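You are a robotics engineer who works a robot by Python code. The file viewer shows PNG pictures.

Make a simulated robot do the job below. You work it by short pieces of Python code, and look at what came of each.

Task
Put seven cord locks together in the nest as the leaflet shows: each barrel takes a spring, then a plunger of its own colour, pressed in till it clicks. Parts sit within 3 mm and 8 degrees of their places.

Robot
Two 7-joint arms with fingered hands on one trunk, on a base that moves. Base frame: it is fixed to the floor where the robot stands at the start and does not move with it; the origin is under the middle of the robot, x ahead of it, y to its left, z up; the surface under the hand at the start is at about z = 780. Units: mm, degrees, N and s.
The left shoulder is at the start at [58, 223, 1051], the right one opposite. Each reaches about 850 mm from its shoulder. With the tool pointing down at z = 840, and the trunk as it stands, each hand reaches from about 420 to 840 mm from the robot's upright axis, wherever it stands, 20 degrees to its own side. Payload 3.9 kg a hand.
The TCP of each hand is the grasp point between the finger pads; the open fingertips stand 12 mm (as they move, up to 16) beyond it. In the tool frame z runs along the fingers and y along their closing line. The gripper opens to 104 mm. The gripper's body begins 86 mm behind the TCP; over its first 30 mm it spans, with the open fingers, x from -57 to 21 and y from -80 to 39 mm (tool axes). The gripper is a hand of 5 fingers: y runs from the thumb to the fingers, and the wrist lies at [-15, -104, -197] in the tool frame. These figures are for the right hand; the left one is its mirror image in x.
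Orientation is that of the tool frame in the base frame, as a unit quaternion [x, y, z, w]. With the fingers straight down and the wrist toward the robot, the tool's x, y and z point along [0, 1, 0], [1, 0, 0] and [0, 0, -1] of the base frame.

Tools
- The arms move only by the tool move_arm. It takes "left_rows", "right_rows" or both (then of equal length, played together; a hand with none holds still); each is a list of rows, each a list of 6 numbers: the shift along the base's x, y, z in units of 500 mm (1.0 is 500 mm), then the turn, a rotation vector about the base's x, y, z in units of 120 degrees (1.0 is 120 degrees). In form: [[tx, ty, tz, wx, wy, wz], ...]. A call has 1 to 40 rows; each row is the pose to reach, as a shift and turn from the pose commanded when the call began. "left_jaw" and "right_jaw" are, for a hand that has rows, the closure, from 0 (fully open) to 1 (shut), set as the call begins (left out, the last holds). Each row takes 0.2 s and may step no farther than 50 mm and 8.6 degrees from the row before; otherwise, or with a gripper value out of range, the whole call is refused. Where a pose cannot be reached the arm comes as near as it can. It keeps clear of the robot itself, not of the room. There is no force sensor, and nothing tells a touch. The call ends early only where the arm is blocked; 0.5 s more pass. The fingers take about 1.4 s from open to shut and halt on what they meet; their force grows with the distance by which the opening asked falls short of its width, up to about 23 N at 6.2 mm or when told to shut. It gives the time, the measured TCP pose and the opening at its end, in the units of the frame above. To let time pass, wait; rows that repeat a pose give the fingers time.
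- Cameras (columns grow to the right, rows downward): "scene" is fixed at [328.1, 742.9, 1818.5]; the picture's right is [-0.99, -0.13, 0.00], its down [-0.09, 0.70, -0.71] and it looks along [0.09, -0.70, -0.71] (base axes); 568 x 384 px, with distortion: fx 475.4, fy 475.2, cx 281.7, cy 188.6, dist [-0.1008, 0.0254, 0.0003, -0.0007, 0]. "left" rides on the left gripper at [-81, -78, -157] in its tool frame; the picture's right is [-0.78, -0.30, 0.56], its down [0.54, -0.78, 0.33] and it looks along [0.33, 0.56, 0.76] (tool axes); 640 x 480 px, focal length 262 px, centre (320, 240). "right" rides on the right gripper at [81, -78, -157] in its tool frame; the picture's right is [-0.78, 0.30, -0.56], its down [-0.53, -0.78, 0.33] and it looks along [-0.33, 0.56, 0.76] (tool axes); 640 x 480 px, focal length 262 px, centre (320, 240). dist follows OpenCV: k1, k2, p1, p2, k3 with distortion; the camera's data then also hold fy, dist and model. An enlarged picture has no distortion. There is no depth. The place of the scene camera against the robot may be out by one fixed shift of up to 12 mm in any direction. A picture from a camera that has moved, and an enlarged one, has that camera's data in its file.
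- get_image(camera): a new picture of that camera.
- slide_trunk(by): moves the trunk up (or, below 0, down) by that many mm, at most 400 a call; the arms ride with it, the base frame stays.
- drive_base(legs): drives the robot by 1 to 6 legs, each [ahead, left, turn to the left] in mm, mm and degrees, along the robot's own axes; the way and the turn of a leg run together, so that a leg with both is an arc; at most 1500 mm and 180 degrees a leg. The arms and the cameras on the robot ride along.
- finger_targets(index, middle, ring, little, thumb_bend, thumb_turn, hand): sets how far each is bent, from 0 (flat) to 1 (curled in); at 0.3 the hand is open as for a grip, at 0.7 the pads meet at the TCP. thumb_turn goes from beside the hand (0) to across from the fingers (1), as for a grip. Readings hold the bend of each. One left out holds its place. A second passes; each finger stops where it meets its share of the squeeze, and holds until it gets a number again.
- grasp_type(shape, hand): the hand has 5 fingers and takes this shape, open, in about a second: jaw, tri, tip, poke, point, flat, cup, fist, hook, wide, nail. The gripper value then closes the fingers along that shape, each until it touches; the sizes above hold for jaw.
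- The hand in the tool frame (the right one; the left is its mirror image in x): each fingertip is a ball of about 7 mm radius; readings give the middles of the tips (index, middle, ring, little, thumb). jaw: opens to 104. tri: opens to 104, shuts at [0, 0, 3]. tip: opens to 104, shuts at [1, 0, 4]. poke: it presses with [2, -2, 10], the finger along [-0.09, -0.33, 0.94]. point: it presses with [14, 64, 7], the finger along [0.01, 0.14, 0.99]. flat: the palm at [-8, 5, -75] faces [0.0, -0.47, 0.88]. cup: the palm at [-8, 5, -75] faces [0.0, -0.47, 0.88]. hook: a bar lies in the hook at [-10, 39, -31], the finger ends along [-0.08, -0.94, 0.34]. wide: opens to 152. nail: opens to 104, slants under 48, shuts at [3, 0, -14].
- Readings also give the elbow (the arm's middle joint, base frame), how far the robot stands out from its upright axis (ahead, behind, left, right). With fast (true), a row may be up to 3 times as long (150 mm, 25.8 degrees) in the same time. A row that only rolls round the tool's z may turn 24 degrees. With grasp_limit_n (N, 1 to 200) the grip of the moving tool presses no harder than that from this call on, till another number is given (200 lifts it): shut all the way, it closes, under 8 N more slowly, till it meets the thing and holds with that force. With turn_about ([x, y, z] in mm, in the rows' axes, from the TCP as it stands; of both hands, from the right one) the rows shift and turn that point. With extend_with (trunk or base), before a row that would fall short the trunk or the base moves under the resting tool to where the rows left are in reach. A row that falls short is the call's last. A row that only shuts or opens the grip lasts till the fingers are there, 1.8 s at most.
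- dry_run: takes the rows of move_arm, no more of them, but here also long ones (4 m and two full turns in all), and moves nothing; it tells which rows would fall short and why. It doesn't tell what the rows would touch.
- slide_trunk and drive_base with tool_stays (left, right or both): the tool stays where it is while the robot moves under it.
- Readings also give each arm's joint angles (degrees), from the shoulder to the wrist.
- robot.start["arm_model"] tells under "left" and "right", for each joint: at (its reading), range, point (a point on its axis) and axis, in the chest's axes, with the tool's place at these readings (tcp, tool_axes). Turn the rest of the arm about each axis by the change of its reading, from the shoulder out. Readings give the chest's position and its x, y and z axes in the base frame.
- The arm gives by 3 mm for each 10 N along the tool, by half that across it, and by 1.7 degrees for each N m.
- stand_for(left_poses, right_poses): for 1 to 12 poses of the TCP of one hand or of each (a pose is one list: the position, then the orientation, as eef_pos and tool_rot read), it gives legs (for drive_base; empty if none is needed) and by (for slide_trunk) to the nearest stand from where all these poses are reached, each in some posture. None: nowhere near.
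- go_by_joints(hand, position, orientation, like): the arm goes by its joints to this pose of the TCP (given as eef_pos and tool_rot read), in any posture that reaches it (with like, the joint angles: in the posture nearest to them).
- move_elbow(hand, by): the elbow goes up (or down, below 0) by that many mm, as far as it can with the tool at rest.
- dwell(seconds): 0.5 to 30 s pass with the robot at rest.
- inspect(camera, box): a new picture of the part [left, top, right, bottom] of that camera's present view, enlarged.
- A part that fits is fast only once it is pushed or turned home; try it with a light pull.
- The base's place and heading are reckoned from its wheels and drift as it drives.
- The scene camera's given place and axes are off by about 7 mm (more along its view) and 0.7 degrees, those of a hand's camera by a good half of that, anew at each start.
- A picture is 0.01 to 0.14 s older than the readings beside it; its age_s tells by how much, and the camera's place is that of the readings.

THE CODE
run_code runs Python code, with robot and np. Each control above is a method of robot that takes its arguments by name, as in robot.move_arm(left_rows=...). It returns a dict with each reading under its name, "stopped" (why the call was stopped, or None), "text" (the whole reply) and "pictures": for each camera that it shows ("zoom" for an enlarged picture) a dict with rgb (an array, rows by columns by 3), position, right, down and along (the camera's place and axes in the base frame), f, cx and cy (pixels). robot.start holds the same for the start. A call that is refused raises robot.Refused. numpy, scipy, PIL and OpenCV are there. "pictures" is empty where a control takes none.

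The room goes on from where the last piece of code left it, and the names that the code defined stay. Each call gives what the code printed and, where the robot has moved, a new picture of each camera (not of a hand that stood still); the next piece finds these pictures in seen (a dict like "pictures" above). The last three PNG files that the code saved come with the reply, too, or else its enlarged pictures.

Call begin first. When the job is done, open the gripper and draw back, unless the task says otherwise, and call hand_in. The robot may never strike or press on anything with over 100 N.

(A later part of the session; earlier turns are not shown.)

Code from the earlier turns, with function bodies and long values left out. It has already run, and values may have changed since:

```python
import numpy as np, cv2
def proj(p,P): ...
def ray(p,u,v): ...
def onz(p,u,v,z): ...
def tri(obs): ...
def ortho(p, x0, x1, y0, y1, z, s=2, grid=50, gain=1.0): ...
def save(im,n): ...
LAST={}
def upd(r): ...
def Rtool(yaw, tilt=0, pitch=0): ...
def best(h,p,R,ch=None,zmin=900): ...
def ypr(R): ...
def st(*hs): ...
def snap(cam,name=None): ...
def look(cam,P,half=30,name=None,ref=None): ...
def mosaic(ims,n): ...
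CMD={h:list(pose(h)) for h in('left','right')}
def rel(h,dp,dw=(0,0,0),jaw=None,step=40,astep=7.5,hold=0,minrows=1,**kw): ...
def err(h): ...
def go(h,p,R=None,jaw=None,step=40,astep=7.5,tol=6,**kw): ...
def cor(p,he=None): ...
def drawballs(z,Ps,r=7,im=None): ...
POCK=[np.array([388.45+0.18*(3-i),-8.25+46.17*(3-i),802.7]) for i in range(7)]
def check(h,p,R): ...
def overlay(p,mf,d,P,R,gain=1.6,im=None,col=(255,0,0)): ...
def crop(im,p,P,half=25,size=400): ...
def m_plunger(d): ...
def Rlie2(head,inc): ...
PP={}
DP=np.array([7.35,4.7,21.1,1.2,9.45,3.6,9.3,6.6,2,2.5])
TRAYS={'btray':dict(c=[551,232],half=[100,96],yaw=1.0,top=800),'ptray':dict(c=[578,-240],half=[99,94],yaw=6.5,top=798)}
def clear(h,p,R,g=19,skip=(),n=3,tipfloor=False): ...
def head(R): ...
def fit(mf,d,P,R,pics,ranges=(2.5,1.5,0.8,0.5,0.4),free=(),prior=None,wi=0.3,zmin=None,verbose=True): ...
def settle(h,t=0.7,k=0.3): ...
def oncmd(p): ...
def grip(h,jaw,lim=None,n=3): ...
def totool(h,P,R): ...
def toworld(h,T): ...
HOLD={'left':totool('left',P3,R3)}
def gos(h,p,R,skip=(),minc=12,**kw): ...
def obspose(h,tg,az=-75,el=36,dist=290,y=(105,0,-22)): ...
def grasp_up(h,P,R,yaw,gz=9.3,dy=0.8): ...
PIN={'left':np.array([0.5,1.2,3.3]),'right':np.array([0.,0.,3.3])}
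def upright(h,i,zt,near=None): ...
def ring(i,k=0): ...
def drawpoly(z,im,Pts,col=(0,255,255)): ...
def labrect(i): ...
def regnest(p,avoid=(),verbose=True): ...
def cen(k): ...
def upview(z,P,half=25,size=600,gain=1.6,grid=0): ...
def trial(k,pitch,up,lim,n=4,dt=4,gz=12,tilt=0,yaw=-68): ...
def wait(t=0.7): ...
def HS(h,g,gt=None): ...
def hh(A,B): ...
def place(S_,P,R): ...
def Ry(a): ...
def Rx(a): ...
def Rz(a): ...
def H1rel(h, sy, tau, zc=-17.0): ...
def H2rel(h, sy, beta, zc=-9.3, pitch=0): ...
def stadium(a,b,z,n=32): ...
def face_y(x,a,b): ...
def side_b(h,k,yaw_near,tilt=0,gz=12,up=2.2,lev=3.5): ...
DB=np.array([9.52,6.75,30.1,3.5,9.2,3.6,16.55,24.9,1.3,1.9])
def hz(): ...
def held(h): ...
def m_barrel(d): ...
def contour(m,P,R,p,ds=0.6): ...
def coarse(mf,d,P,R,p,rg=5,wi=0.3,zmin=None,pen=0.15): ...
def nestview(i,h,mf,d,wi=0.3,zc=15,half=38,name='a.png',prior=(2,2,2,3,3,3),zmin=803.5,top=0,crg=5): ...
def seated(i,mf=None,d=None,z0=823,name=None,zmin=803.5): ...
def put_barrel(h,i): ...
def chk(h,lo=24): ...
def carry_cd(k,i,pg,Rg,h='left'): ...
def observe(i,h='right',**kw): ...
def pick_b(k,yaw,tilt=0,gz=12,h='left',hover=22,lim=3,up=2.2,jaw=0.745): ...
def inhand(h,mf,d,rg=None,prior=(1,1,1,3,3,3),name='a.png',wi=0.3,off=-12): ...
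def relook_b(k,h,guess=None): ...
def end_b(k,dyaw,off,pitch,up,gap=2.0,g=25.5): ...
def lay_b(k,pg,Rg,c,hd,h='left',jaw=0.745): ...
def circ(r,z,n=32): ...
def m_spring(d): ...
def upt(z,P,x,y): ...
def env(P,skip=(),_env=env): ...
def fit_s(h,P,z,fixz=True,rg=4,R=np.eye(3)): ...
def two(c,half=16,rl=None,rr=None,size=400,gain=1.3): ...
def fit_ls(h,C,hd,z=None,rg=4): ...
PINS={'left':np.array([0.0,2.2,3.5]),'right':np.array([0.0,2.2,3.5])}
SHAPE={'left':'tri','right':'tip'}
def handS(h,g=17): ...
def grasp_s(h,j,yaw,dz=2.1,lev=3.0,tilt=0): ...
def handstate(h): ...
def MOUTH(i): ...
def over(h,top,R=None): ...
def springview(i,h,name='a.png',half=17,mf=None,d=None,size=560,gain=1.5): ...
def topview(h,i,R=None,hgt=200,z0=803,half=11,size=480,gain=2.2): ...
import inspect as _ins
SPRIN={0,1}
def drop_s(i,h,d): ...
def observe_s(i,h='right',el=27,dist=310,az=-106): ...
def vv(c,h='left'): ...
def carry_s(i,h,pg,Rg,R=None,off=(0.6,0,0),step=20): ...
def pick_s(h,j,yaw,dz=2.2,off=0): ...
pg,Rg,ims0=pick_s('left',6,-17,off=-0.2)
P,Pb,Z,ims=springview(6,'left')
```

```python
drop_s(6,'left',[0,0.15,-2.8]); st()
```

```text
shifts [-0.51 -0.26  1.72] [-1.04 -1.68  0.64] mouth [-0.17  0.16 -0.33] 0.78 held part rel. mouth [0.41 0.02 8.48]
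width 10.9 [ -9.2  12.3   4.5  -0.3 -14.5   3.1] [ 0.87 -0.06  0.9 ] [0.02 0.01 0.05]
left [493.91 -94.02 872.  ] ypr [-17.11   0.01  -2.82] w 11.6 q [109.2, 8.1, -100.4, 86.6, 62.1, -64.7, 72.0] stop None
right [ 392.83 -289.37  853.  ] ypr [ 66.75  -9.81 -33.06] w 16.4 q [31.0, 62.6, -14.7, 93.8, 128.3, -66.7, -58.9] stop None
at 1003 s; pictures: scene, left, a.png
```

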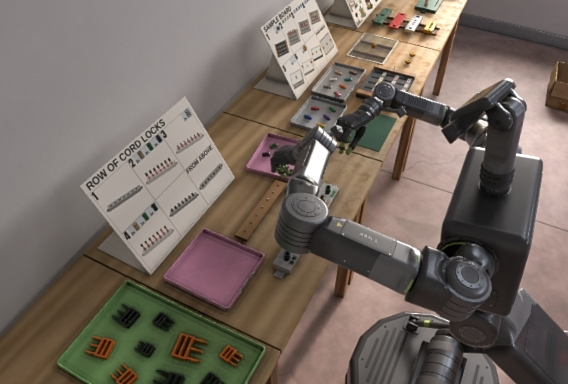

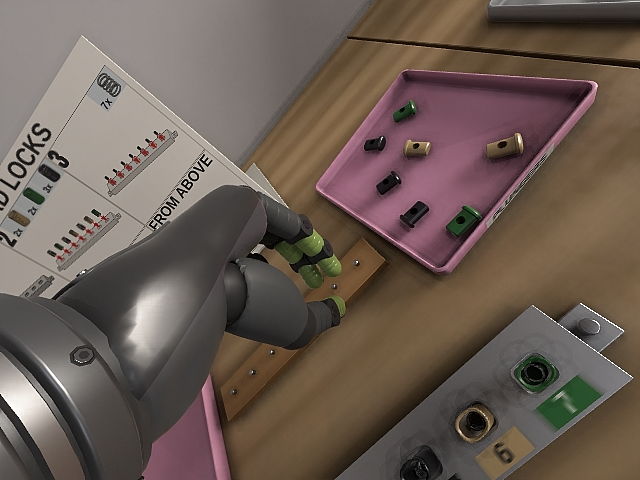

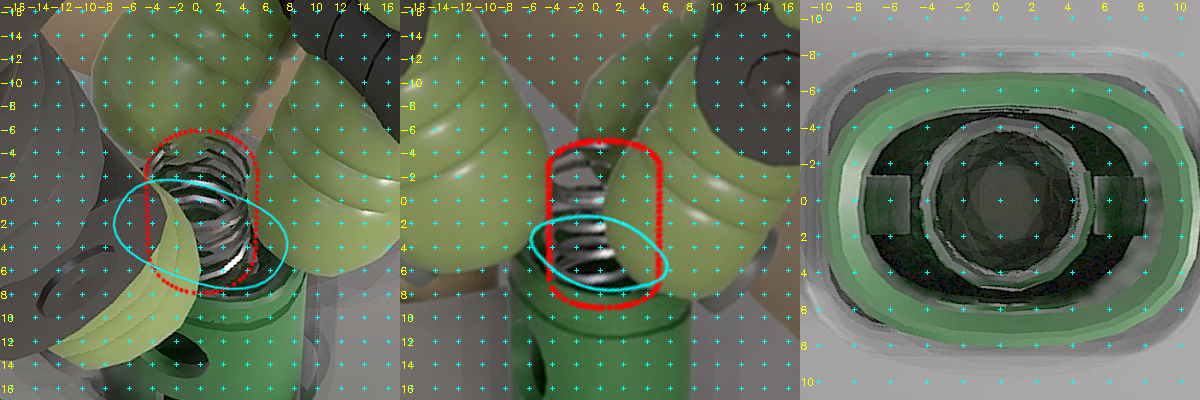

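```python
SPRIN.add(6)
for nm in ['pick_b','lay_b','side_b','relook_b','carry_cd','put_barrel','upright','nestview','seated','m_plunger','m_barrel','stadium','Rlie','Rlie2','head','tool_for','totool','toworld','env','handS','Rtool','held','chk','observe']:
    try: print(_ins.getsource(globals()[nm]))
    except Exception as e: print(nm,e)
print(PIN,PINS,TRAYS,PP,DP,DB)
```

```text
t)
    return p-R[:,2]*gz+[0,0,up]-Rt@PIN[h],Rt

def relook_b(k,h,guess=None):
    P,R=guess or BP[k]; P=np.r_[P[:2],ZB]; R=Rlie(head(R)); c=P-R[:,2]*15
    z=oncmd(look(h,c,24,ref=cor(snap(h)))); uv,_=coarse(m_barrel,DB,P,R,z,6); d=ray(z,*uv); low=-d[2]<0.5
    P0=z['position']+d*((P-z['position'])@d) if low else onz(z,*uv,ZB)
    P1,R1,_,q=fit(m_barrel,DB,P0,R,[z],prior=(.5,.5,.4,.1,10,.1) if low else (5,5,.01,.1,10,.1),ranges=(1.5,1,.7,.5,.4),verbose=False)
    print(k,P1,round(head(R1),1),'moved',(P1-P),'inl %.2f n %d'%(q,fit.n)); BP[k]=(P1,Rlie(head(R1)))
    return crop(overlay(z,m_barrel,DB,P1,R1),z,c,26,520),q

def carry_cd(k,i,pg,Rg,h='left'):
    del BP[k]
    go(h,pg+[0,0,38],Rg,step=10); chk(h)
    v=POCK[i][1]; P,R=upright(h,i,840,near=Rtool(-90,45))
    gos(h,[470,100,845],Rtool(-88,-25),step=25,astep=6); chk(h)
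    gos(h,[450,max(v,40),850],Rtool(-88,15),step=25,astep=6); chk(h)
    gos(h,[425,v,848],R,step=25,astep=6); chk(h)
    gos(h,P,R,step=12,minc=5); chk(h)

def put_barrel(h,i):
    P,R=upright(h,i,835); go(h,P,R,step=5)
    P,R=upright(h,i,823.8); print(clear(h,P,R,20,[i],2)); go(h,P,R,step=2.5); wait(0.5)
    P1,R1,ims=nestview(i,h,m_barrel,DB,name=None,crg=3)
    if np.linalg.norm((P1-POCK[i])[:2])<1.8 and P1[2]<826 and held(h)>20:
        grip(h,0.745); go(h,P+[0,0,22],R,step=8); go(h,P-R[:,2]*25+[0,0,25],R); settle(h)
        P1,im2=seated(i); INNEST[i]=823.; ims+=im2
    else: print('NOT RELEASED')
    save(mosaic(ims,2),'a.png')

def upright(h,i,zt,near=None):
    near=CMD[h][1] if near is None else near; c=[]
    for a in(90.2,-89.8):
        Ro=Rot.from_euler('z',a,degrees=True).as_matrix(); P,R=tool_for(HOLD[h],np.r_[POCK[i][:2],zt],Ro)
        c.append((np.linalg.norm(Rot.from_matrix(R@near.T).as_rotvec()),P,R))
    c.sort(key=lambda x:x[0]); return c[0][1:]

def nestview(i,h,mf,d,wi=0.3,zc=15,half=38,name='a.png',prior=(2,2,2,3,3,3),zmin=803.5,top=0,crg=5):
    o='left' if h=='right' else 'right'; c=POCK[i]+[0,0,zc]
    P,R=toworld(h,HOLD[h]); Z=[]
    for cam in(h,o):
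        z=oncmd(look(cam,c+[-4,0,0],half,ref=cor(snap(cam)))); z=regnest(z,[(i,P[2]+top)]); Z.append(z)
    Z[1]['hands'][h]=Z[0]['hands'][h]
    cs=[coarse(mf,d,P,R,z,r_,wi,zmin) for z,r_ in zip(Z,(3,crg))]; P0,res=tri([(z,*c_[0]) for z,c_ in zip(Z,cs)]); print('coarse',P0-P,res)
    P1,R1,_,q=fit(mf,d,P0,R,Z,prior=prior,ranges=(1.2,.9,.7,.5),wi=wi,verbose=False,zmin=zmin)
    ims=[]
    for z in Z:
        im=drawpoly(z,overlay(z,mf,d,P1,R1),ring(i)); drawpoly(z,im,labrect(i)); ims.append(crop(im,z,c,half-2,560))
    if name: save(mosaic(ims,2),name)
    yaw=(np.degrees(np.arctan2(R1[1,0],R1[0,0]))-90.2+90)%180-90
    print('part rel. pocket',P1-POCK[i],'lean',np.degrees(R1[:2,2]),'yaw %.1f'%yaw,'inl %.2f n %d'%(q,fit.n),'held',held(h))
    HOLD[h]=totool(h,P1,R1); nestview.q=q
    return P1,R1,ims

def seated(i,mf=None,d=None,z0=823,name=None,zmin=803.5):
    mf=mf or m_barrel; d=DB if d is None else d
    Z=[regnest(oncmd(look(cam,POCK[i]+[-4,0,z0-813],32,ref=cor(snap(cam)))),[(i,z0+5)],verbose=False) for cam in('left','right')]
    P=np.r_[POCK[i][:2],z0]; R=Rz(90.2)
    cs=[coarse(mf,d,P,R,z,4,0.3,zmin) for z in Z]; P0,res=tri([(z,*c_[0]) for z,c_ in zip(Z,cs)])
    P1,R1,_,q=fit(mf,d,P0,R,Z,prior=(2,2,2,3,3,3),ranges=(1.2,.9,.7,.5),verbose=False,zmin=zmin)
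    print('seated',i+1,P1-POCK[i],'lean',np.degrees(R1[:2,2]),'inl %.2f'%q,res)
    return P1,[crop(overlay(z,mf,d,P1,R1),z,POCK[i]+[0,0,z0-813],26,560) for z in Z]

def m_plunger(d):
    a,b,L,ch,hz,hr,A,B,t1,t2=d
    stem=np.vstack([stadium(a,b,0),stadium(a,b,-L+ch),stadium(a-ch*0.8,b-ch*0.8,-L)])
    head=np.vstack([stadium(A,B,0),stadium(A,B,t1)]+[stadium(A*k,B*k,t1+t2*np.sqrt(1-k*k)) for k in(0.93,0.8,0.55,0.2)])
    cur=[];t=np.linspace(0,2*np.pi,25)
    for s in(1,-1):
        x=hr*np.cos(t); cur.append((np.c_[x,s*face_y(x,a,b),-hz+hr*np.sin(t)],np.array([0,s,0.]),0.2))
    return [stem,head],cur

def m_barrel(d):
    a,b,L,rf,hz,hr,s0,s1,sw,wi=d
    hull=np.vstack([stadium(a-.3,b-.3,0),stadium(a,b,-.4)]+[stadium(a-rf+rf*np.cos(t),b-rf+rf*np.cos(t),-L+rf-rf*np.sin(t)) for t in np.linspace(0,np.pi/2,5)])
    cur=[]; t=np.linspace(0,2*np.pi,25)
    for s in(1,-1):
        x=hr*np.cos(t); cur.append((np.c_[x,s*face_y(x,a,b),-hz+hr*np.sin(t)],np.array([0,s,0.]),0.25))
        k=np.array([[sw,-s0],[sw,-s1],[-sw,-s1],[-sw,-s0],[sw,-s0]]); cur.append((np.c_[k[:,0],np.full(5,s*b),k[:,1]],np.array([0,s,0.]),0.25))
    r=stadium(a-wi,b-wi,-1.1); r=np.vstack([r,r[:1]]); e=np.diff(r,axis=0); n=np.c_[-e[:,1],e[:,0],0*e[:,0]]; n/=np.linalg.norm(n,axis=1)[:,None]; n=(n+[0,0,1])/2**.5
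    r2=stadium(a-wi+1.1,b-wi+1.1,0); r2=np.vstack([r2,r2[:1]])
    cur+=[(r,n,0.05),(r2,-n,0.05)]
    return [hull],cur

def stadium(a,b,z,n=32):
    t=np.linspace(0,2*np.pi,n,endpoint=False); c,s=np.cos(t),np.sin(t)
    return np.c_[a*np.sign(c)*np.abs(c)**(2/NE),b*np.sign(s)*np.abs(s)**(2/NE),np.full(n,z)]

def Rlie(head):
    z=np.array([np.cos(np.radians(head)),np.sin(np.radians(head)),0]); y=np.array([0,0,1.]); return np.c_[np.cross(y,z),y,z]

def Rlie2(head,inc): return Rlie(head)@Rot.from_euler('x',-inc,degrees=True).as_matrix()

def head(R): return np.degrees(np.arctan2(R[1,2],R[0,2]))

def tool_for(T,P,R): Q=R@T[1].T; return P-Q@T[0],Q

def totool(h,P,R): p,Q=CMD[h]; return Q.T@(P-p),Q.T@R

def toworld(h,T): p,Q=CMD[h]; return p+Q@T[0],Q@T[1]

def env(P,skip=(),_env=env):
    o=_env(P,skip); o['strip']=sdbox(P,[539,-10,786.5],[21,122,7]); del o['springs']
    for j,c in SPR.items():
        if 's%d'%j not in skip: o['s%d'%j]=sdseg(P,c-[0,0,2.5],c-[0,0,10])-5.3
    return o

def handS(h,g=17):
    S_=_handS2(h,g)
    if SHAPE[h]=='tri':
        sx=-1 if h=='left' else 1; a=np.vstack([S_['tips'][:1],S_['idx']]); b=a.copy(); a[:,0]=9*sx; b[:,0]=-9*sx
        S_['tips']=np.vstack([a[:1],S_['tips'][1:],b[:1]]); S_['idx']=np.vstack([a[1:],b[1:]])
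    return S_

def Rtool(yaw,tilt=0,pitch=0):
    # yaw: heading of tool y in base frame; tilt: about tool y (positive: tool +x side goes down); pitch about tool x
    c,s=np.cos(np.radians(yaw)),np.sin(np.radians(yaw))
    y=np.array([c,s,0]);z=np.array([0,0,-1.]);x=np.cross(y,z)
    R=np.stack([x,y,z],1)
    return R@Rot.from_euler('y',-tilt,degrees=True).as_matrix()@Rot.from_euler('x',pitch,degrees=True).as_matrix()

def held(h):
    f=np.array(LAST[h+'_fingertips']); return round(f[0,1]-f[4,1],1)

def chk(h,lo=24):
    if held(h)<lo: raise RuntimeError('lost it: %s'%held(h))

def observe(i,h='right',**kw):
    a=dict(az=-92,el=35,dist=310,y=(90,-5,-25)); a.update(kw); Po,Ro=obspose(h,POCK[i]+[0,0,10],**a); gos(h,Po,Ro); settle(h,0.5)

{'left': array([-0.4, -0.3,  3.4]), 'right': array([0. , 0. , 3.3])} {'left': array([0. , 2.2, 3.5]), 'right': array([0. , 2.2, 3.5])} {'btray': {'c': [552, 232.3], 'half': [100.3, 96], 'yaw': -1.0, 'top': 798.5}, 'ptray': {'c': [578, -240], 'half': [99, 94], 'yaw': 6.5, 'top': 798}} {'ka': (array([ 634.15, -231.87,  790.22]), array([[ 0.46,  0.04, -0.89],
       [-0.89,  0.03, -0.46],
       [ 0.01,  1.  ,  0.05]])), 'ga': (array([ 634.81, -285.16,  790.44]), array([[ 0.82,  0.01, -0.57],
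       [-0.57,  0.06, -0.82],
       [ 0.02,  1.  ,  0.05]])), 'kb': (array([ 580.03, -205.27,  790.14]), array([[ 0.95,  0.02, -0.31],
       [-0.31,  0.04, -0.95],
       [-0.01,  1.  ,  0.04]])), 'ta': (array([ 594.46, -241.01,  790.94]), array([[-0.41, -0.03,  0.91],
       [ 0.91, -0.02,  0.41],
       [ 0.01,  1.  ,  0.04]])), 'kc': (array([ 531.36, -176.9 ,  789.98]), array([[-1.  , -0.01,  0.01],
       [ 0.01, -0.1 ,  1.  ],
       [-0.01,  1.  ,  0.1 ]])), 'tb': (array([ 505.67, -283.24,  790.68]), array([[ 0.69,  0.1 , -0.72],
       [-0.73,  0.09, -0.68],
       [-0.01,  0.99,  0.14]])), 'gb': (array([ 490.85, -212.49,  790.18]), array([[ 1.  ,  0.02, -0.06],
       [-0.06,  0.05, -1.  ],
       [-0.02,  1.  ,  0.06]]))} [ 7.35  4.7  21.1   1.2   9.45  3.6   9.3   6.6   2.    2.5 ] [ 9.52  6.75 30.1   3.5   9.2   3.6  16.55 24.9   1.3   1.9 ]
at 1003 s; pictures: none, as the robot has not moved
```

```python
gos('left',[450,170,890],Rtool(-17,0))
for k,(P,R) in PP.items():
    hd=head(R); out=[]
    for tl in (45,35):
        Rt=Rtool(hd-90,0)@Rx(-3.5)@Ry(-tl); p=np.r_[P[:2],793.5]-R[:,2]*6-Rt@PIN['right']
        b=best('right',p,Rt); out.append((tl,round(b[0],1),clear('right',p,Rt,17,[k],1)))
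    print(k,P.round(),round(hd),out)
```

```text
ka [ 634. -232.  790.] -153 [(45, 0, [(4.3, 'thumb', 'ga')]), (35, 0, [(6.2, 'thumb', 'ga')])]
ga [ 635. -285.  790.] -125 [(45, 0, [(6.0, 'thumb', 'ptray')]), (35, 0, [(10.4, 'thumb', 'ptray')])]
kb [ 580. -205.  790.] -108 [(45, 0, [(7.1, 'thumb', 'ta')]), (35, 0, [(10.9, 'thumb', 'ta')])]
ta [ 594. -241.  791.] 24 [(45, 0, [(-30.4, 'cam', 'leaflet')]), (35, 0, [(-4.1, 'cam', 'leaflet')])]
kc [ 531. -177.  790.] 90 [(45, np.float64(24.3), [(2.7, 'thumb', 'ptray')]), (35, np.float64(29.7), [(6.6, 'thumb', 'ptray')])]
tb [ 506. -283.  791.] -136 [(45, np.float64(37.1), [(-2.9, 'idx', 'ptray')]), (35, np.float64(32.6), [(-1.4, 'idx', 'ptray')])]
gb [ 491. -212.  790.] -93 [(45, 0, [(-7.0, 'tips', 'ptray')]), (35, 0, [(-7.0, 'tips', 'ptray')])]
at 1004 s; pictures: scene, left
```

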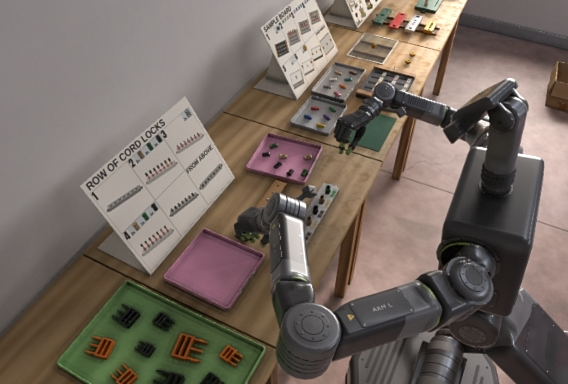

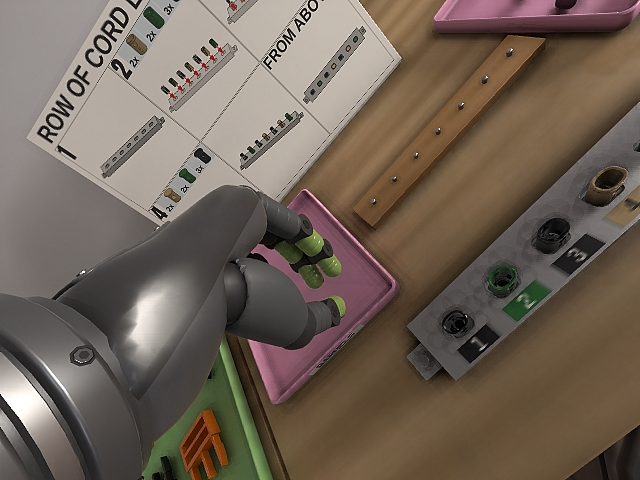

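```python
h='right'
views=[]
tg=np.array([540,-235,790.])
for yaw,tl,pos in [(60,0,[560,-200,860]),(10,0,[570,-260,860]),(95,30,[560,-225,850])]:
    R=Rtool(yaw,tl); print(yaw,tl,best(h,pos,R)[0])
    gos(h,pos,R,jaw=1-22/104); settle(h)
    ref=cor(snap(h)); V={'full':oncmd(ref) if 'hands' in ref else ref}
    for k in PP:
        uv=proj(ref,PP[k][0])[0]
        if 20<uv[0]<620 and 20<uv[1]<460: V[k]=oncmd(look(h,PP[k][0]-PP[k][1][:,2]*8,20,ref=ref))
    views.append(V)
rows=[]
for V in views:
    for k in PP:
        rows.append(crop(overlay(V[k],m_plunger,DP,*PP[k]),V[k],PP[k][0]-PP[k][1][:,2]*8,20,230) if k in V else np.zeros((230,230,3),np.uint8))
save(mosaic(rows,7),'a.png')
save(mosaic([ortho(V['full'],798,(450,700),(-360,-120),s=2.2) if False else V['full']['rgb'] for V in views],3),'b.png')
```

```text
60 0 52.376102017581246
10 0 56.30250939509571
95 30 60.08475154186178
at 1014 s; pictures: scene, right, a.png, b.png
```

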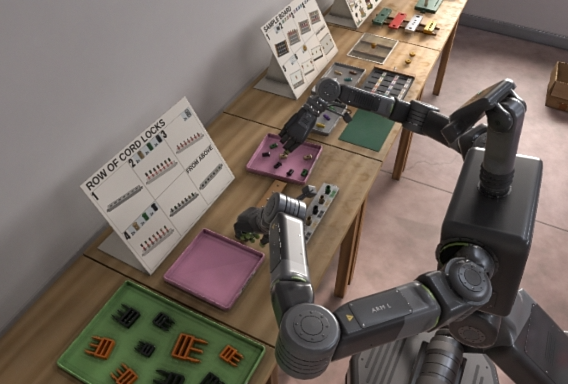

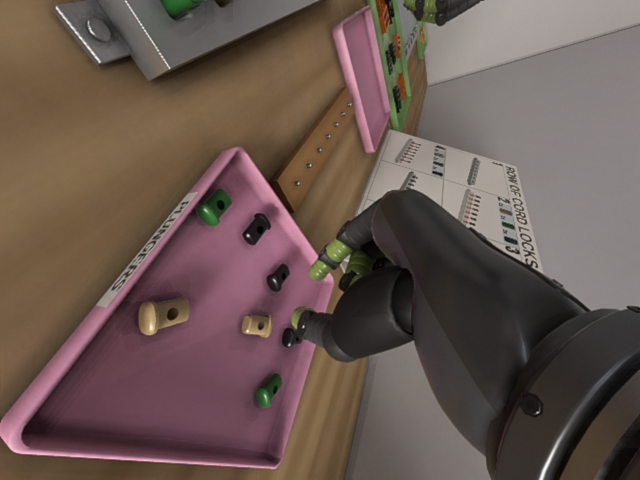

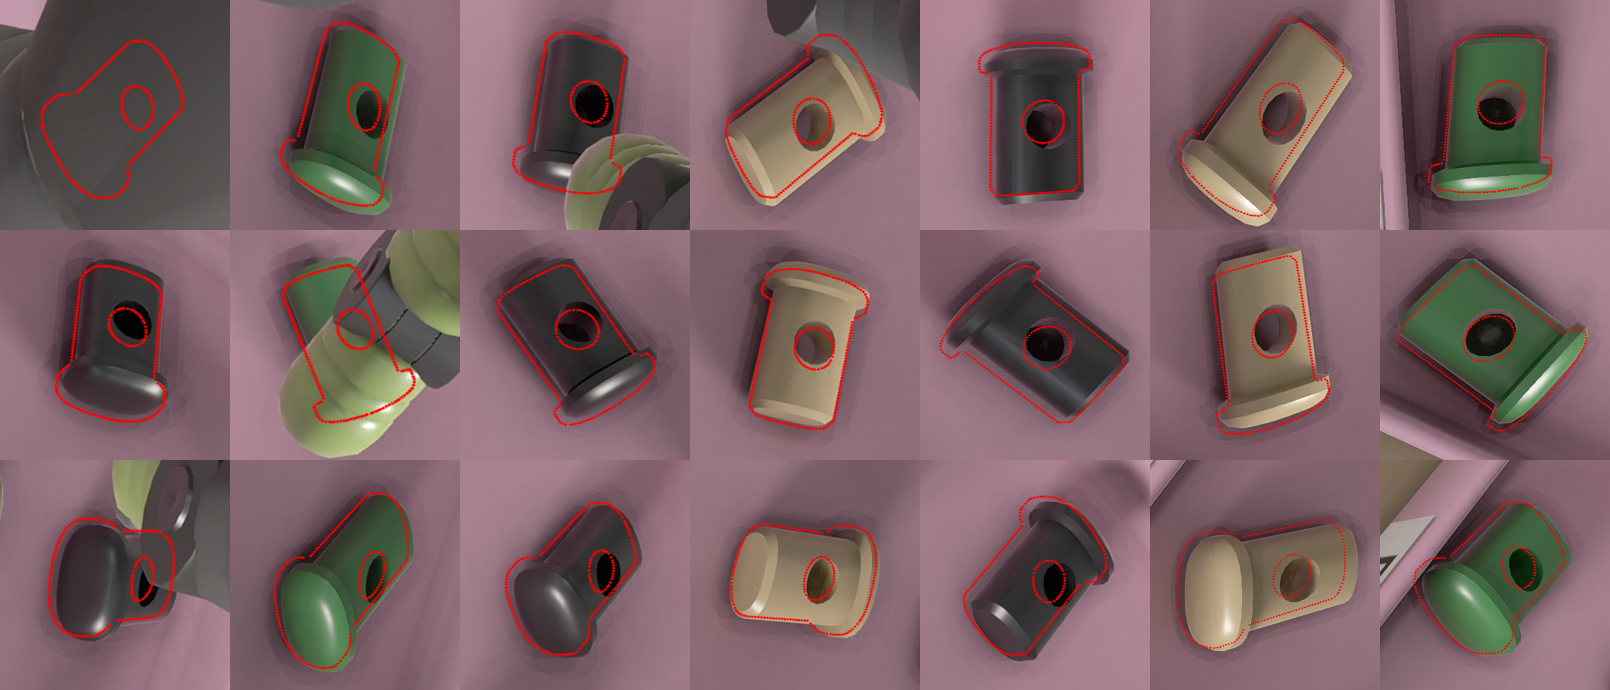

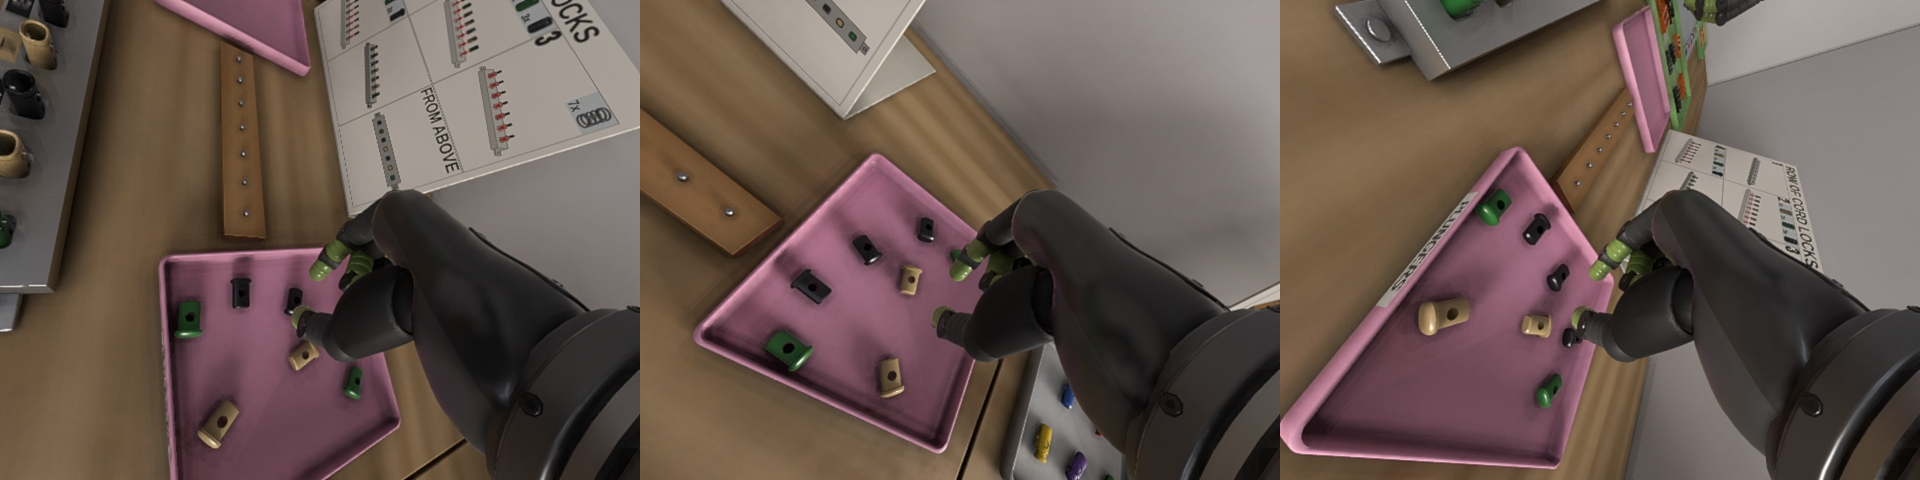

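```python
use={'ka':[1,2],'ga':[0,2],'kb':[0,1,2],'ta':[0,1,2],'kc':[0,1,2],'tb':[0,1,2],'gb':[0,1,2]}
NEWP={}; dims=[]; ims=[]
for k in PP:
    P,R=PP[k]; R=Rlie2(head(R),5); obs=[]; hs=[]
    for iv in use[k]:
        z=views[iv][k]; uv,_=coarse(m_plunger,DP,P,R,z,4); P0=z['position']+ray(z,*uv)*np.linalg.norm(P+[0,0,1.5]-z['position'])
        P1,R1,_,q=fit(m_plunger,DP,P0,R,[z],prior=(.6,.6,.6,1,8,1),ranges=(1.5,1,.7,.5),verbose=False)
        obs.append((z,*proj(z,P1)[0])); hs.append(head(R1))
    X,res=tri(obs); NEWP[k]=(X,Rlie2(np.mean(hs),5)); print(k,X,np.round(hs,1),res)
for k in('ta','tb','gb','kc'):
    for iv in use[k]:
        z=views[iv][k]; P,R=NEWP[k]; uv,_=coarse(m_plunger,DP,P,R,z,2); P0=z['position']+ray(z,*uv)*np.linalg.norm(P-z['position'])
        P1,R1,d,q=fit(m_plunger,DP,P0,R,[z],free=(0,1,2,4,6,7),prior=(.3,.3,.3,.5,3,.3),ranges=(1,.7,.5,.4),verbose=False)
        print(k,iv,d,round(q,2)); dims.append(d); ims.append(crop(overlay(z,m_plunger,d,P1,R1),z,P1-R1[:,2]*8,18,380))
print(np.median(dims,0)); save(mosaic(ims,4),'a.png')
o=[]
for V in views[:2]:
    im=ortho(V['full'],450,700,-360,-120,798,s=2.6,grid=20); t=TRAYS['ptray']; c=np.array([[1,1],[1,-1],[-1,-1],[-1,1]])*t['half']@Rz(t['yaw'])[:2,:2].T+t['c']
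    cv2.polylines(im,[np.c_[(-120-c[:,1])*2.6,(700-c[:,0])*2.6].astype(np.int32)],True,(255,0,0)); o.append(im)
save(mosaic(o,2),'b.png')
```

```text
ka [ 635.5  -231.89  791.12] [-152.3 -153.2] [0.13 0.13]
ga [ 633.96 -285.87  793.07] [-126. -125.] [0.4 0.4]
kb [ 580.55 -205.69  791.71] [-107.3 -108.2 -107.8] [0.87 0.73 0.18]
ta [ 595.36 -241.37  791.37] [24.1 23.8 24.1] [0.92 0.76 0.21]
kc [ 532.17 -177.37  790.95] [89.4 90.2 90. ] [0.92 0.84 0.33]
tb [ 506.27 -283.5   791.72] [-137.  -136.8 -136.6] [0.96 0.82 0.24]
gb [ 491.21 -213.02  791.87] [-93.1 -94.1 -92.8] [0.99 0.81 0.24]
ta 0 [ 7.55  5.04 21.78  1.2   9.52  3.6   9.21  6.75  2.    2.5 ] 0.9
ta 1 [ 7.54  4.97 21.87  1.2   9.49  3.6   9.28  6.8   2.    2.5 ] 0.93
ta 2 [ 7.49  5.23 21.41  1.2   9.57  3.6   9.2   6.68  2.    2.5 ] 0.95
tb 0 [ 7.51  4.92 21.87  1.2   9.39  3.6   9.29  7.08  2.    2.5 ] 0.92
tb 1 [ 7.52  4.86 22.01  1.2   9.57  3.6   9.16  7.54  2.    2.5 ] 0.94
tb 2 [ 7.47  4.92 21.69  1.2   9.33  3.6   9.24  6.89  2.    2.5 ] 0.95
gb 0 [ 7.14  6.53 21.55  1.2   9.1   3.6   9.09  7.03  2.    2.5 ] 0.93
gb 1 [ 7.32 -5.49 21.65  1.2   9.76  3.6   9.13  9.34  2.    2.5 ] 0.81
gb 2 [ 7.08  4.41 21.95  1.2   9.89  3.6   9.03  6.72  2.    2.5 ] 0.91
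kc 0 [ 6.97  5.66 21.43  1.2   9.49  3.6   8.4  10.99  2.    2.5 ] 0.86
kc 1 [ 7.14  5.24 21.69  1.2   9.58  3.6   8.94  7.9   2.    2.5 ] 0.84
kc 2 [ 7.2   4.87 21.35  1.2   8.96  3.6   9.2   6.08  2.    2.5 ] 0.97
[ 7.39  4.94 21.69  1.2   9.51  3.6   9.18  6.96  2.    2.5 ]
at 1014 s; pictures: a.png, b.png
```

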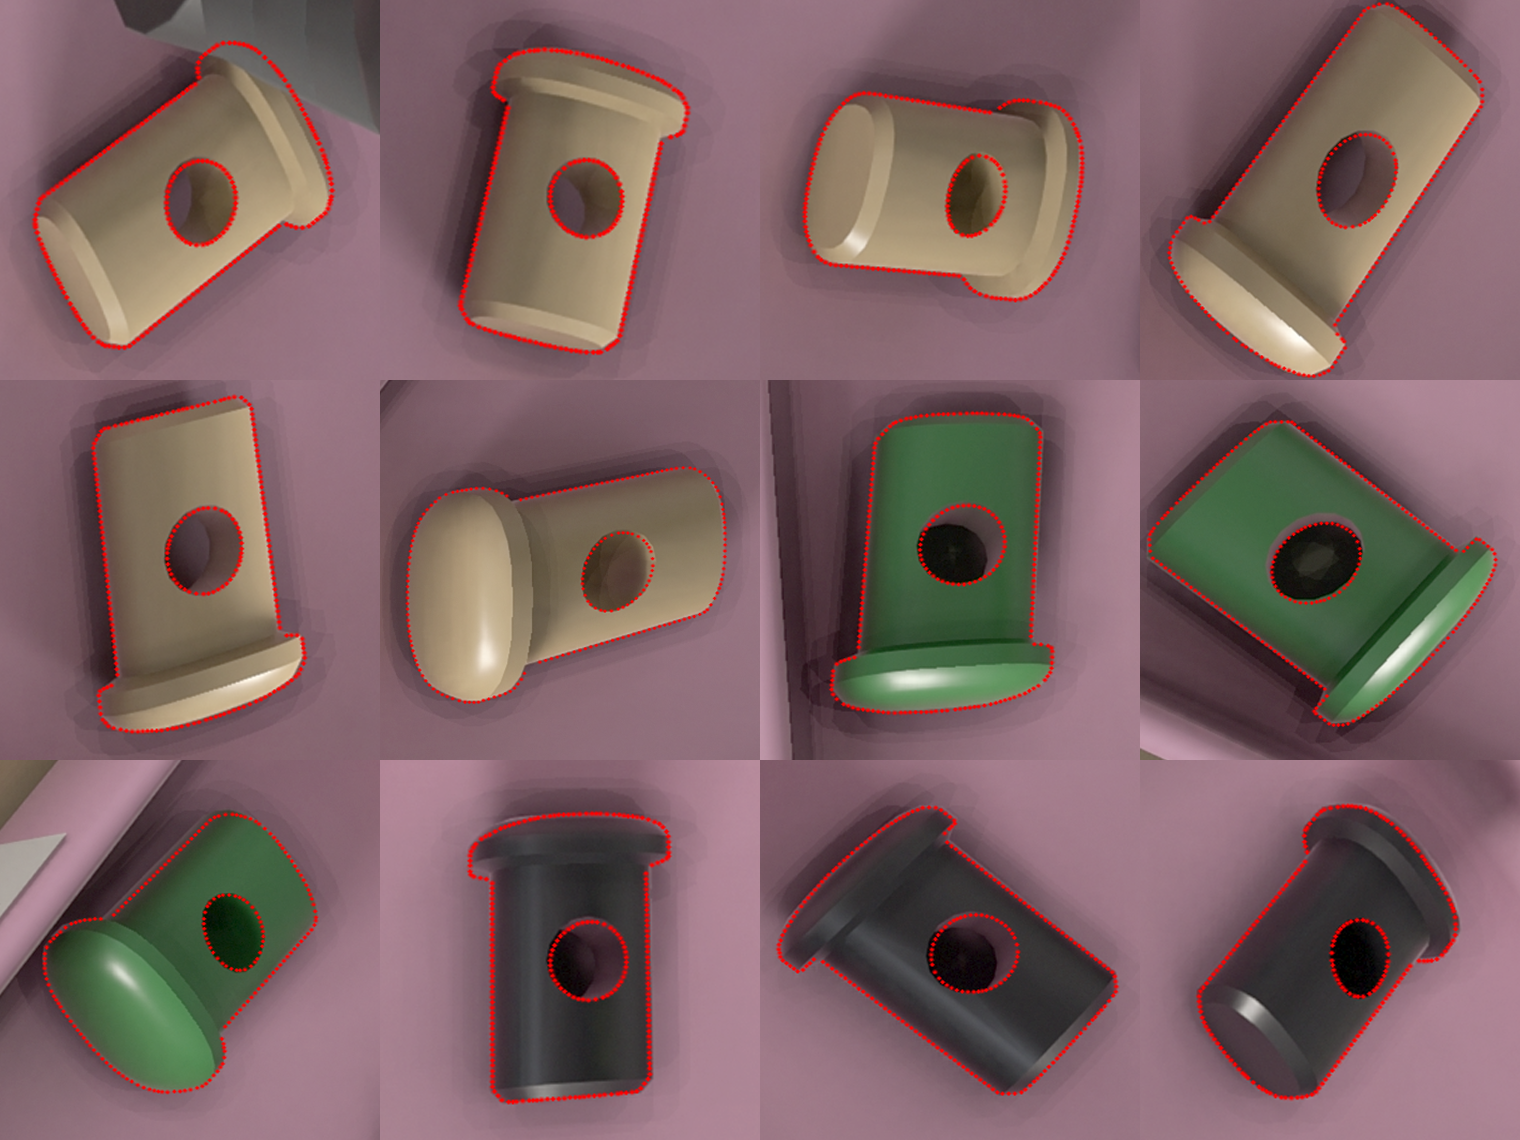

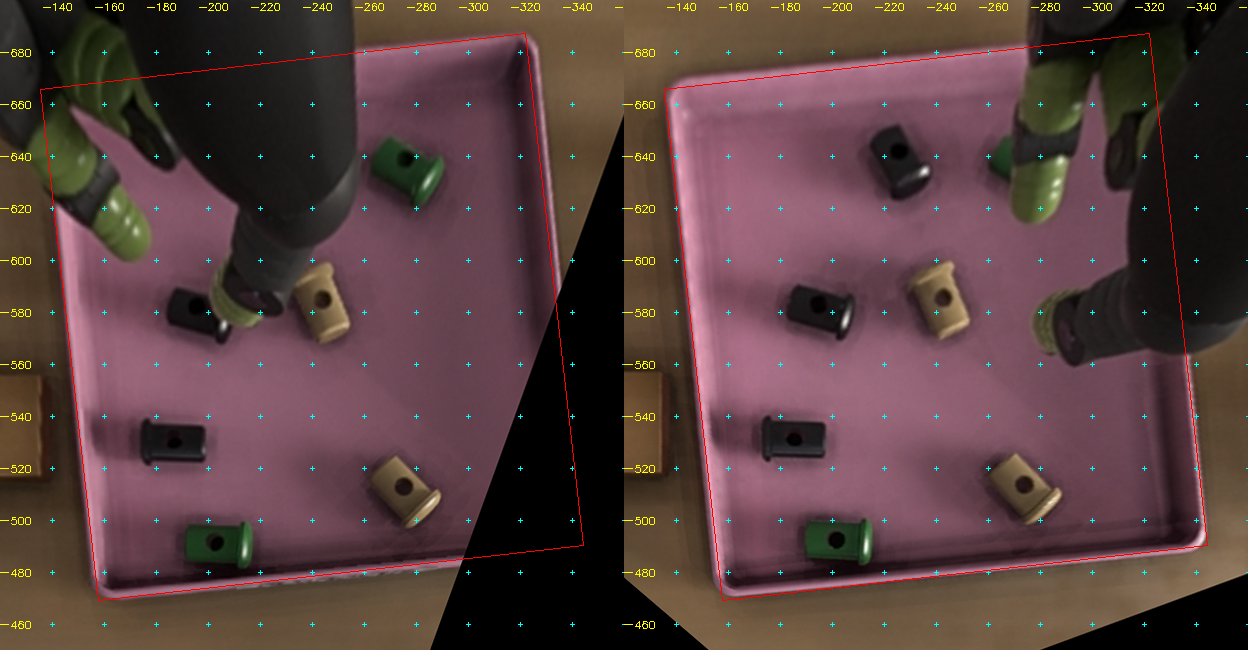

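```python
DP=np.array([7.45,4.85,21.75,1.2,9.5,3.6,9.25,6.7,2,2.5]); ZP=791.9
for k,(X,R) in NEWP.items(): PP[k]=(np.r_[X[:2],ZP],R)
h='right'
gos(h,[560,-235,850],Rtool(85,20))
def avtips(h,n=5):
    T=[]
    for i in range(n): rel(h,[0,0,0]); T.append(np.array(LAST[h+'_fingertips']))
    return np.mean(T,0)
ims=[]
for w in (22,15,8):
    grip(h,1-w/104,3); T=avtips(h); print(w,T[0],T[4],(T[0]+T[4])/2)
    P,R=CMD[h]; z=oncmd(look(h,P+R[:,2]*3,26,ref=cor(snap(h)))); W=T@R.T+P
    im=drawballs(z,W[:1],7); im=drawballs(z,W[4:],8.2,im); ims.append(crop(im,z,P+R[:,2]*3,26,520))
save(mosaic(ims,3),'a.png')
```

```text
width 19.8 [  0.4  18.1   4.2  -0.1 -19.1   2. ] [-1.   -1.47  0.9 ] [ 0.13 -0.14 -0.1 ]
22 [ 0.4 18.1  4.2] [ -0.1 -19.1   2. ] [ 0.15 -0.5   3.1 ]
width 17.1 [  1.1  13.4   4.5  -0.5 -15.    2.1] [-1.   -1.47  0.9 ] [ 0.11 -0.14  0.01]
15 [ 1.1 13.4  4.5] [ -0.5 -15.    2.1] [ 0.3 -0.8  3.3]
width 6.7 [  0.7  11.1   5.    0.5 -12.3   3.3] [-1.1 -1.5  0.9] [ 0.11 -0.14  0.01]
8 [ 0.7 11.1  5. ] [  0.5 -12.3   3.3] [ 0.6  -0.6   4.15]
at 1023 s; pictures: scene, right, a.png
```

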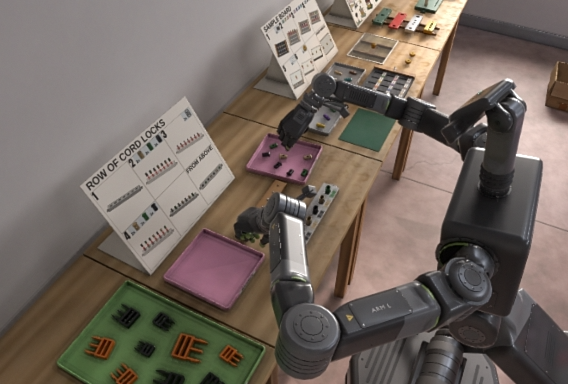

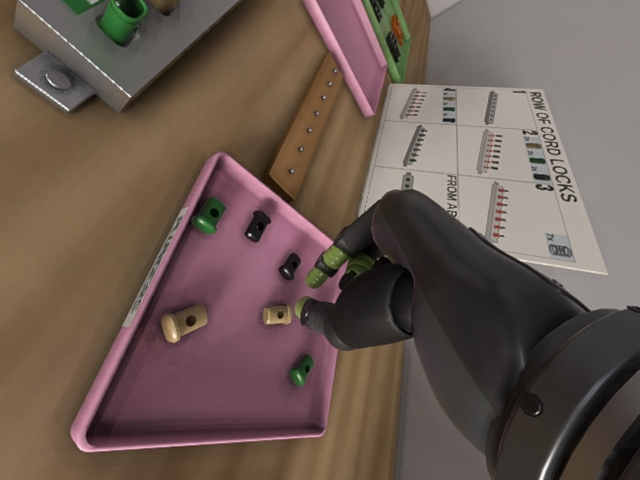

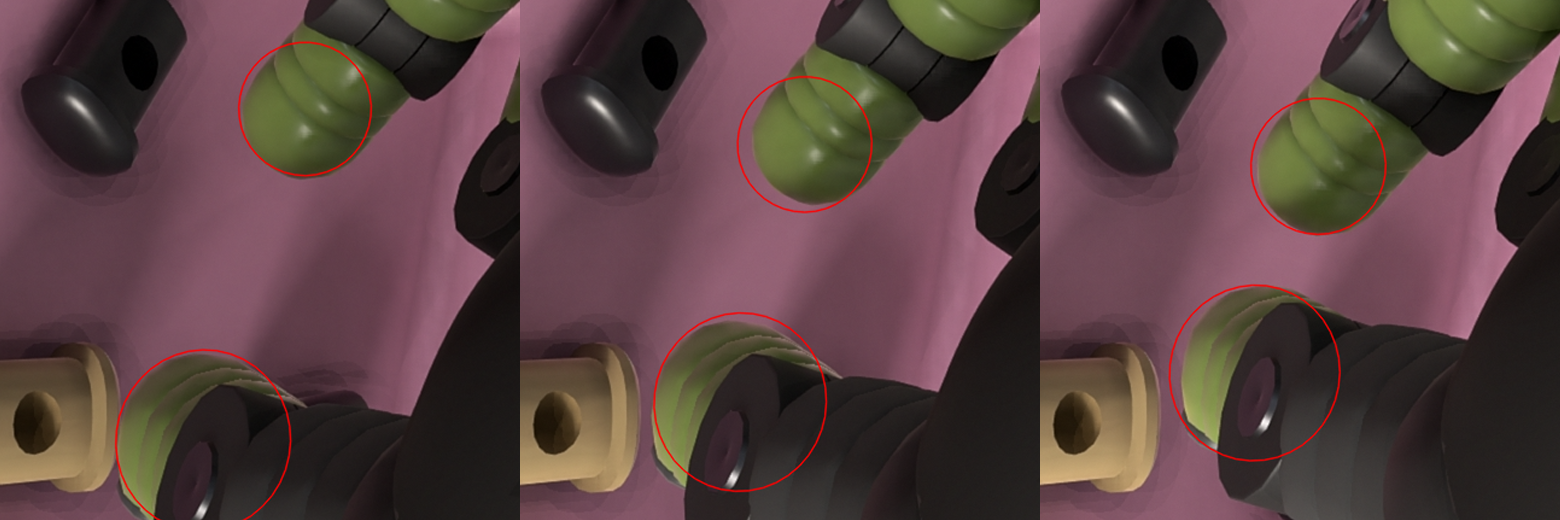

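```python
PIN['right']=np.array([-0.2,-0.1,3.3]); ZF=785.2
def Rp(hd): return Rlie2(hd,5)
def relook_p(k,h='right',rg=6):
    P,R=PP[k]; P=np.r_[P[:2],ZP]; R=Rp(head(R)); c=P-R[:,2]*8
    z=oncmd(look(h,c,22,ref=cor(snap(h)))); uv,_=coarse(m_plunger,DP,P,R,z,rg); d=ray(z,*uv); low=-d[2]<0.5
    P0=z['position']+d*((P-z['position'])@d) if low else onz(z,*uv,ZP)
    P1,R1,_,q=fit(m_plunger,DP,P0,R,[z],prior=(.5,.5,.4,.1,10,.1) if low else (5,5,.01,.1,10,.1),ranges=(1.5,1,.7,.5,.4),verbose=False)
    print(k,P1,round(head(R1),1),'moved',(P1-P),'low',low,'inl %.2f n %d'%(q,fit.n)); PP[k]=(P1,Rp(head(R1)))
    return crop(overlay(z,m_plunger,DP,P1,R1),z,c,22,520),q
def side_p(h,k,yaw_near,tilt=0,gz=6.3,up=2.05,lev=3.5):
    p,R=PP[k]; a=head(R)+90; a=yaw_near+((a-yaw_near+90)%180-90); Rt=Rtool(a,0)@Rx(-lev)@Ry(-tilt)
    return p-R[:,2]*gz+[0,0,up]-Rt@PIN[h],Rt
upd(robot.grasp_type(shape='poke',hand='left')); SHAPE['left']='poke'; print(LAST['left_fingertips'])
Po,Ro=obspose('left',POCK[4]+[0,0,20],az=-92,el=33,dist=310,y=(90,-5,-25)); print(Po,best('left',Po,Ro)[0])
gos('left',Po,Ro); 
pg,Rg=side_p('right','kc',0,40); print(best('right',pg,Rg),clear('right',pg,Rg,19,['kc'],4))
gos('right',[540,-200,850],Rtool(30,20),jaw=1-22/104)
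gos('right',pg+[0,0,22],Rg,skip=['kc'],minc=4); settle('right')
im,q=relook_p('kc'); save(im,'a.png'); st()
```

```text
[[-1.8, 1.3, 3.7], [8.9, -3.9, -45.0], [24.6, -6.7, -48.9], [39.2, -8.9, -55.1], [-12.9, -0.2, -36.0]]
[451.33  68.52 875.31] 57.779204795325484
(np.float64(28.36579918660027), array([ 105.58,   17.41, -118.45,   87.71, -134.53,   86.63, -111.69])) [(5.3, 'thumb', 'ptray'), (6.8, 'tips', 'gb'), (8.6, 'thumb', 'gb'), (13.2, 'idx', 'ptray')]
kc [ 532.5  -177.11  791.25] 89.9 moved [ 0.32  0.25 -0.65] low True inl 0.85 n 132
left [451.98  70.52 873.  ] ypr [-89.82   5.03 -25.37] w 0.0 q [86.0, 42.4, -77.2, 82.8, 135.5, -58.9, -63.0] stop None
right [ 531.61 -180.71  817.7 ] ypr [-3.19 39.96 -4.66] w 19.8 q [77.1, 21.1, -73.4, 89.7, 13.3, -104.6, 39.4] stop None
at 1032 s; pictures: scene, right, left, a.png
```

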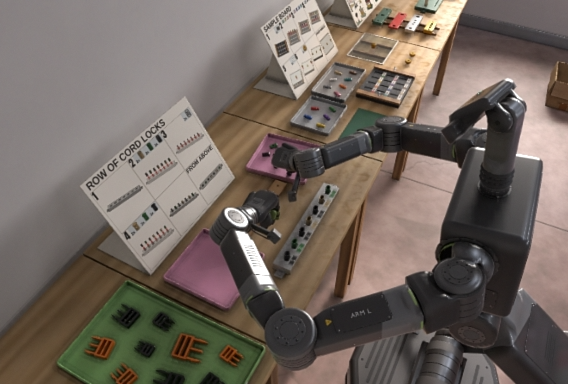

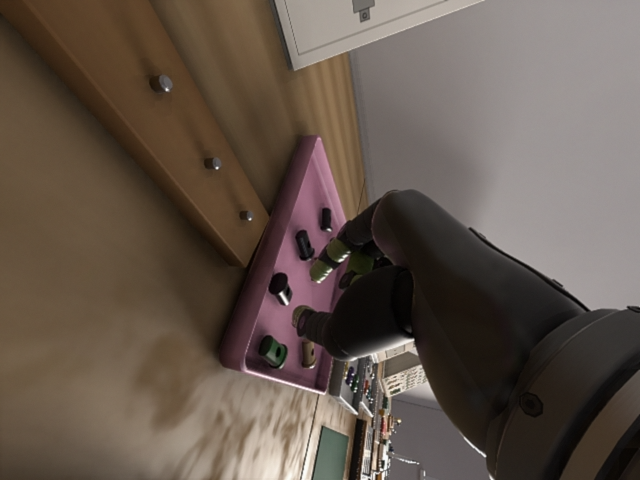

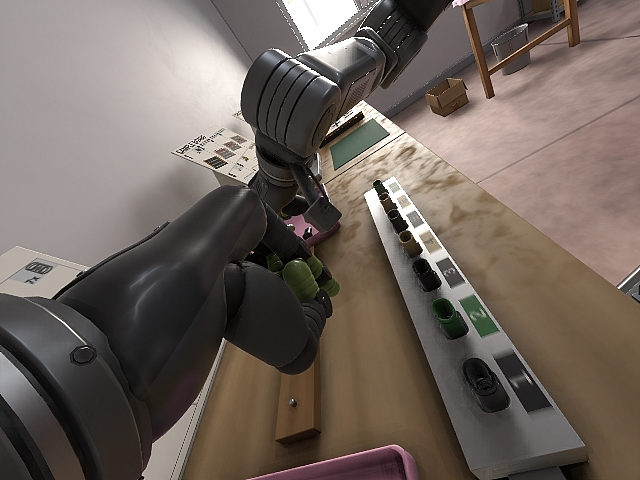

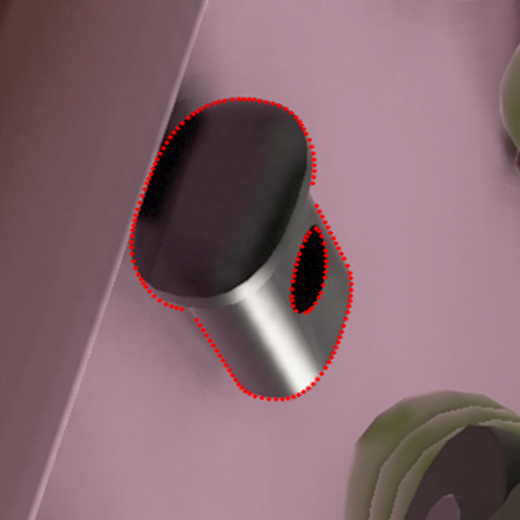

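```python
print([ (j['range']) for j in robot.start['arm_model']['right']['joints']] if 'joints' in robot.start['arm_model']['right'] else robot.start['arm_model']['right'].keys())
h='right'; k='kc'
pg,Rg=side_p(h,k,0,40); print(check(h,pg,Rg))
go(h,pg+[0,0,7],Rg,step=8); go(h,pg,Rg,step=3); wait(0.5); st(); print(err(h))
def pview(h,P,R,size=520,half=20,balls=True):
    c=P-R[:,2]*8; z=oncmd(look(h,c,half,ref=cor(snap(h)))); im=overlay(z,m_plunger,DP,P,R)
    return upview({**z,'rgb':im},c,half,size,gain=1)
save(pview(h,*PP[k]),'a.png')
```

```text
dict_keys(['at', 'range', 'point', 'axis', 'slides', 'tcp', 'tool_axes'])
(True, 'every row is in reach\nright fingertips at the last pose, as now bent (base frame): [[457.0, -357.0, 793.0], [443.0, -324.0, 836.0], [437.0, -329.0, 853.0], [434.0, -333.0, 865.0], [424.0, -344.0, 792.0]]')
left [451.86  70.58 872.9 ] ypr [-89.96   5.12 -25.39] w 0.0 q [86.0, 42.4, -77.2, 82.7, 135.5, -58.9, -63.0] stop None
right [ 531.68 -180.9   795.4 ] ypr [-2.93 40.   -4.4 ] w 22.1 q [75.1, 20.6, -74.2, 88.1, 11.7, -102.6, 40.5] stop None
(array([-0.77,  0.22,  0.25]), array([-0.09,  0.13, -0.04]))
at 1034 s; pictures: scene, right, a.png
```

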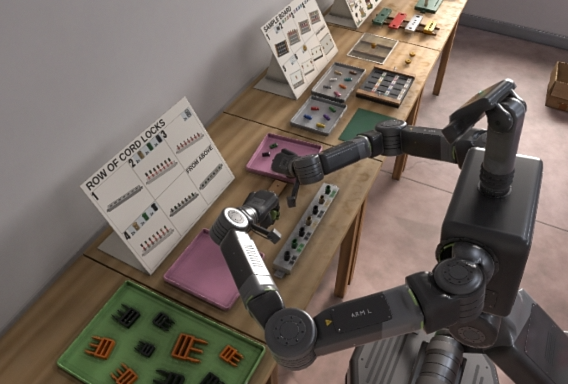

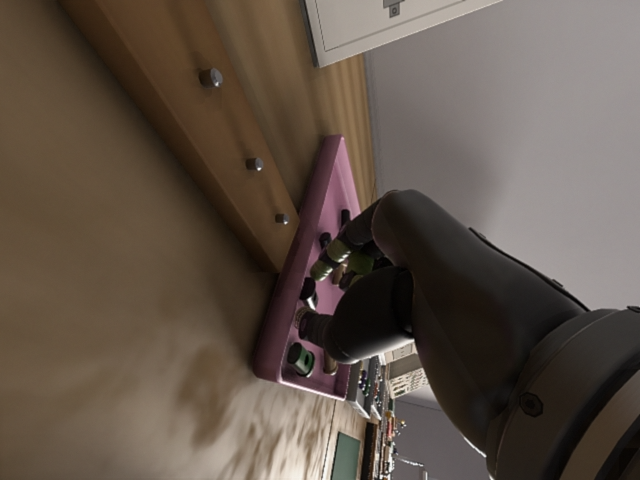

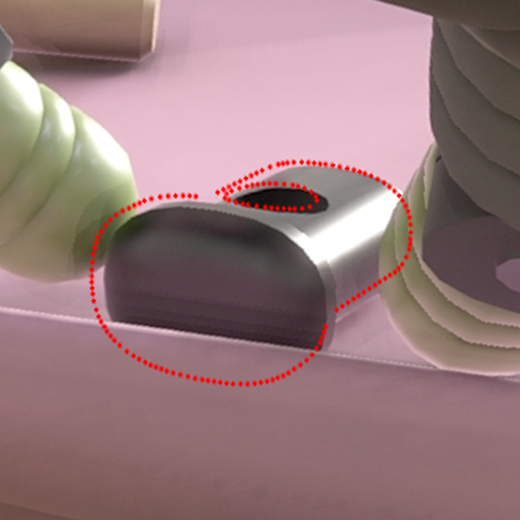

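```python
PP[k]=(PP[k][0]+[-0.7,0,-0.35],PP[k][1]); pg,Rg=side_p(h,k,0,40); go(h,pg,Rg,step=2); wait(0.5)
a=pview(h,*PP[k],size=400)
grip(h,1.0,3); HOLD[h]=totool(h,*PP[k]); wait(0.5); b=pview(h,*PP[k],size=400); print(held(h))
go(h,pg+[0,0,4],Rg,step=2); wait(0.5); c=pview(h,*toworld(h,HOLD[h]),size=400); print(held(h))
go(h,pg+[0,0,12],Rg,step=4); wait(1.5); d=pview(h,*toworld(h,HOLD[h]),size=400); print(held(h))
save(mosaic([a,b,c,d],4),'a.png')
```

```text
width 9.9 [  0.6  12.2   3.   -2.1 -13.8   2.5] [-1.48  1.2   0.2 ] [-0.05 -0.07 -0.14]
26.0
26.4
26.4
at 1041 s; pictures: scene, right, a.png
```

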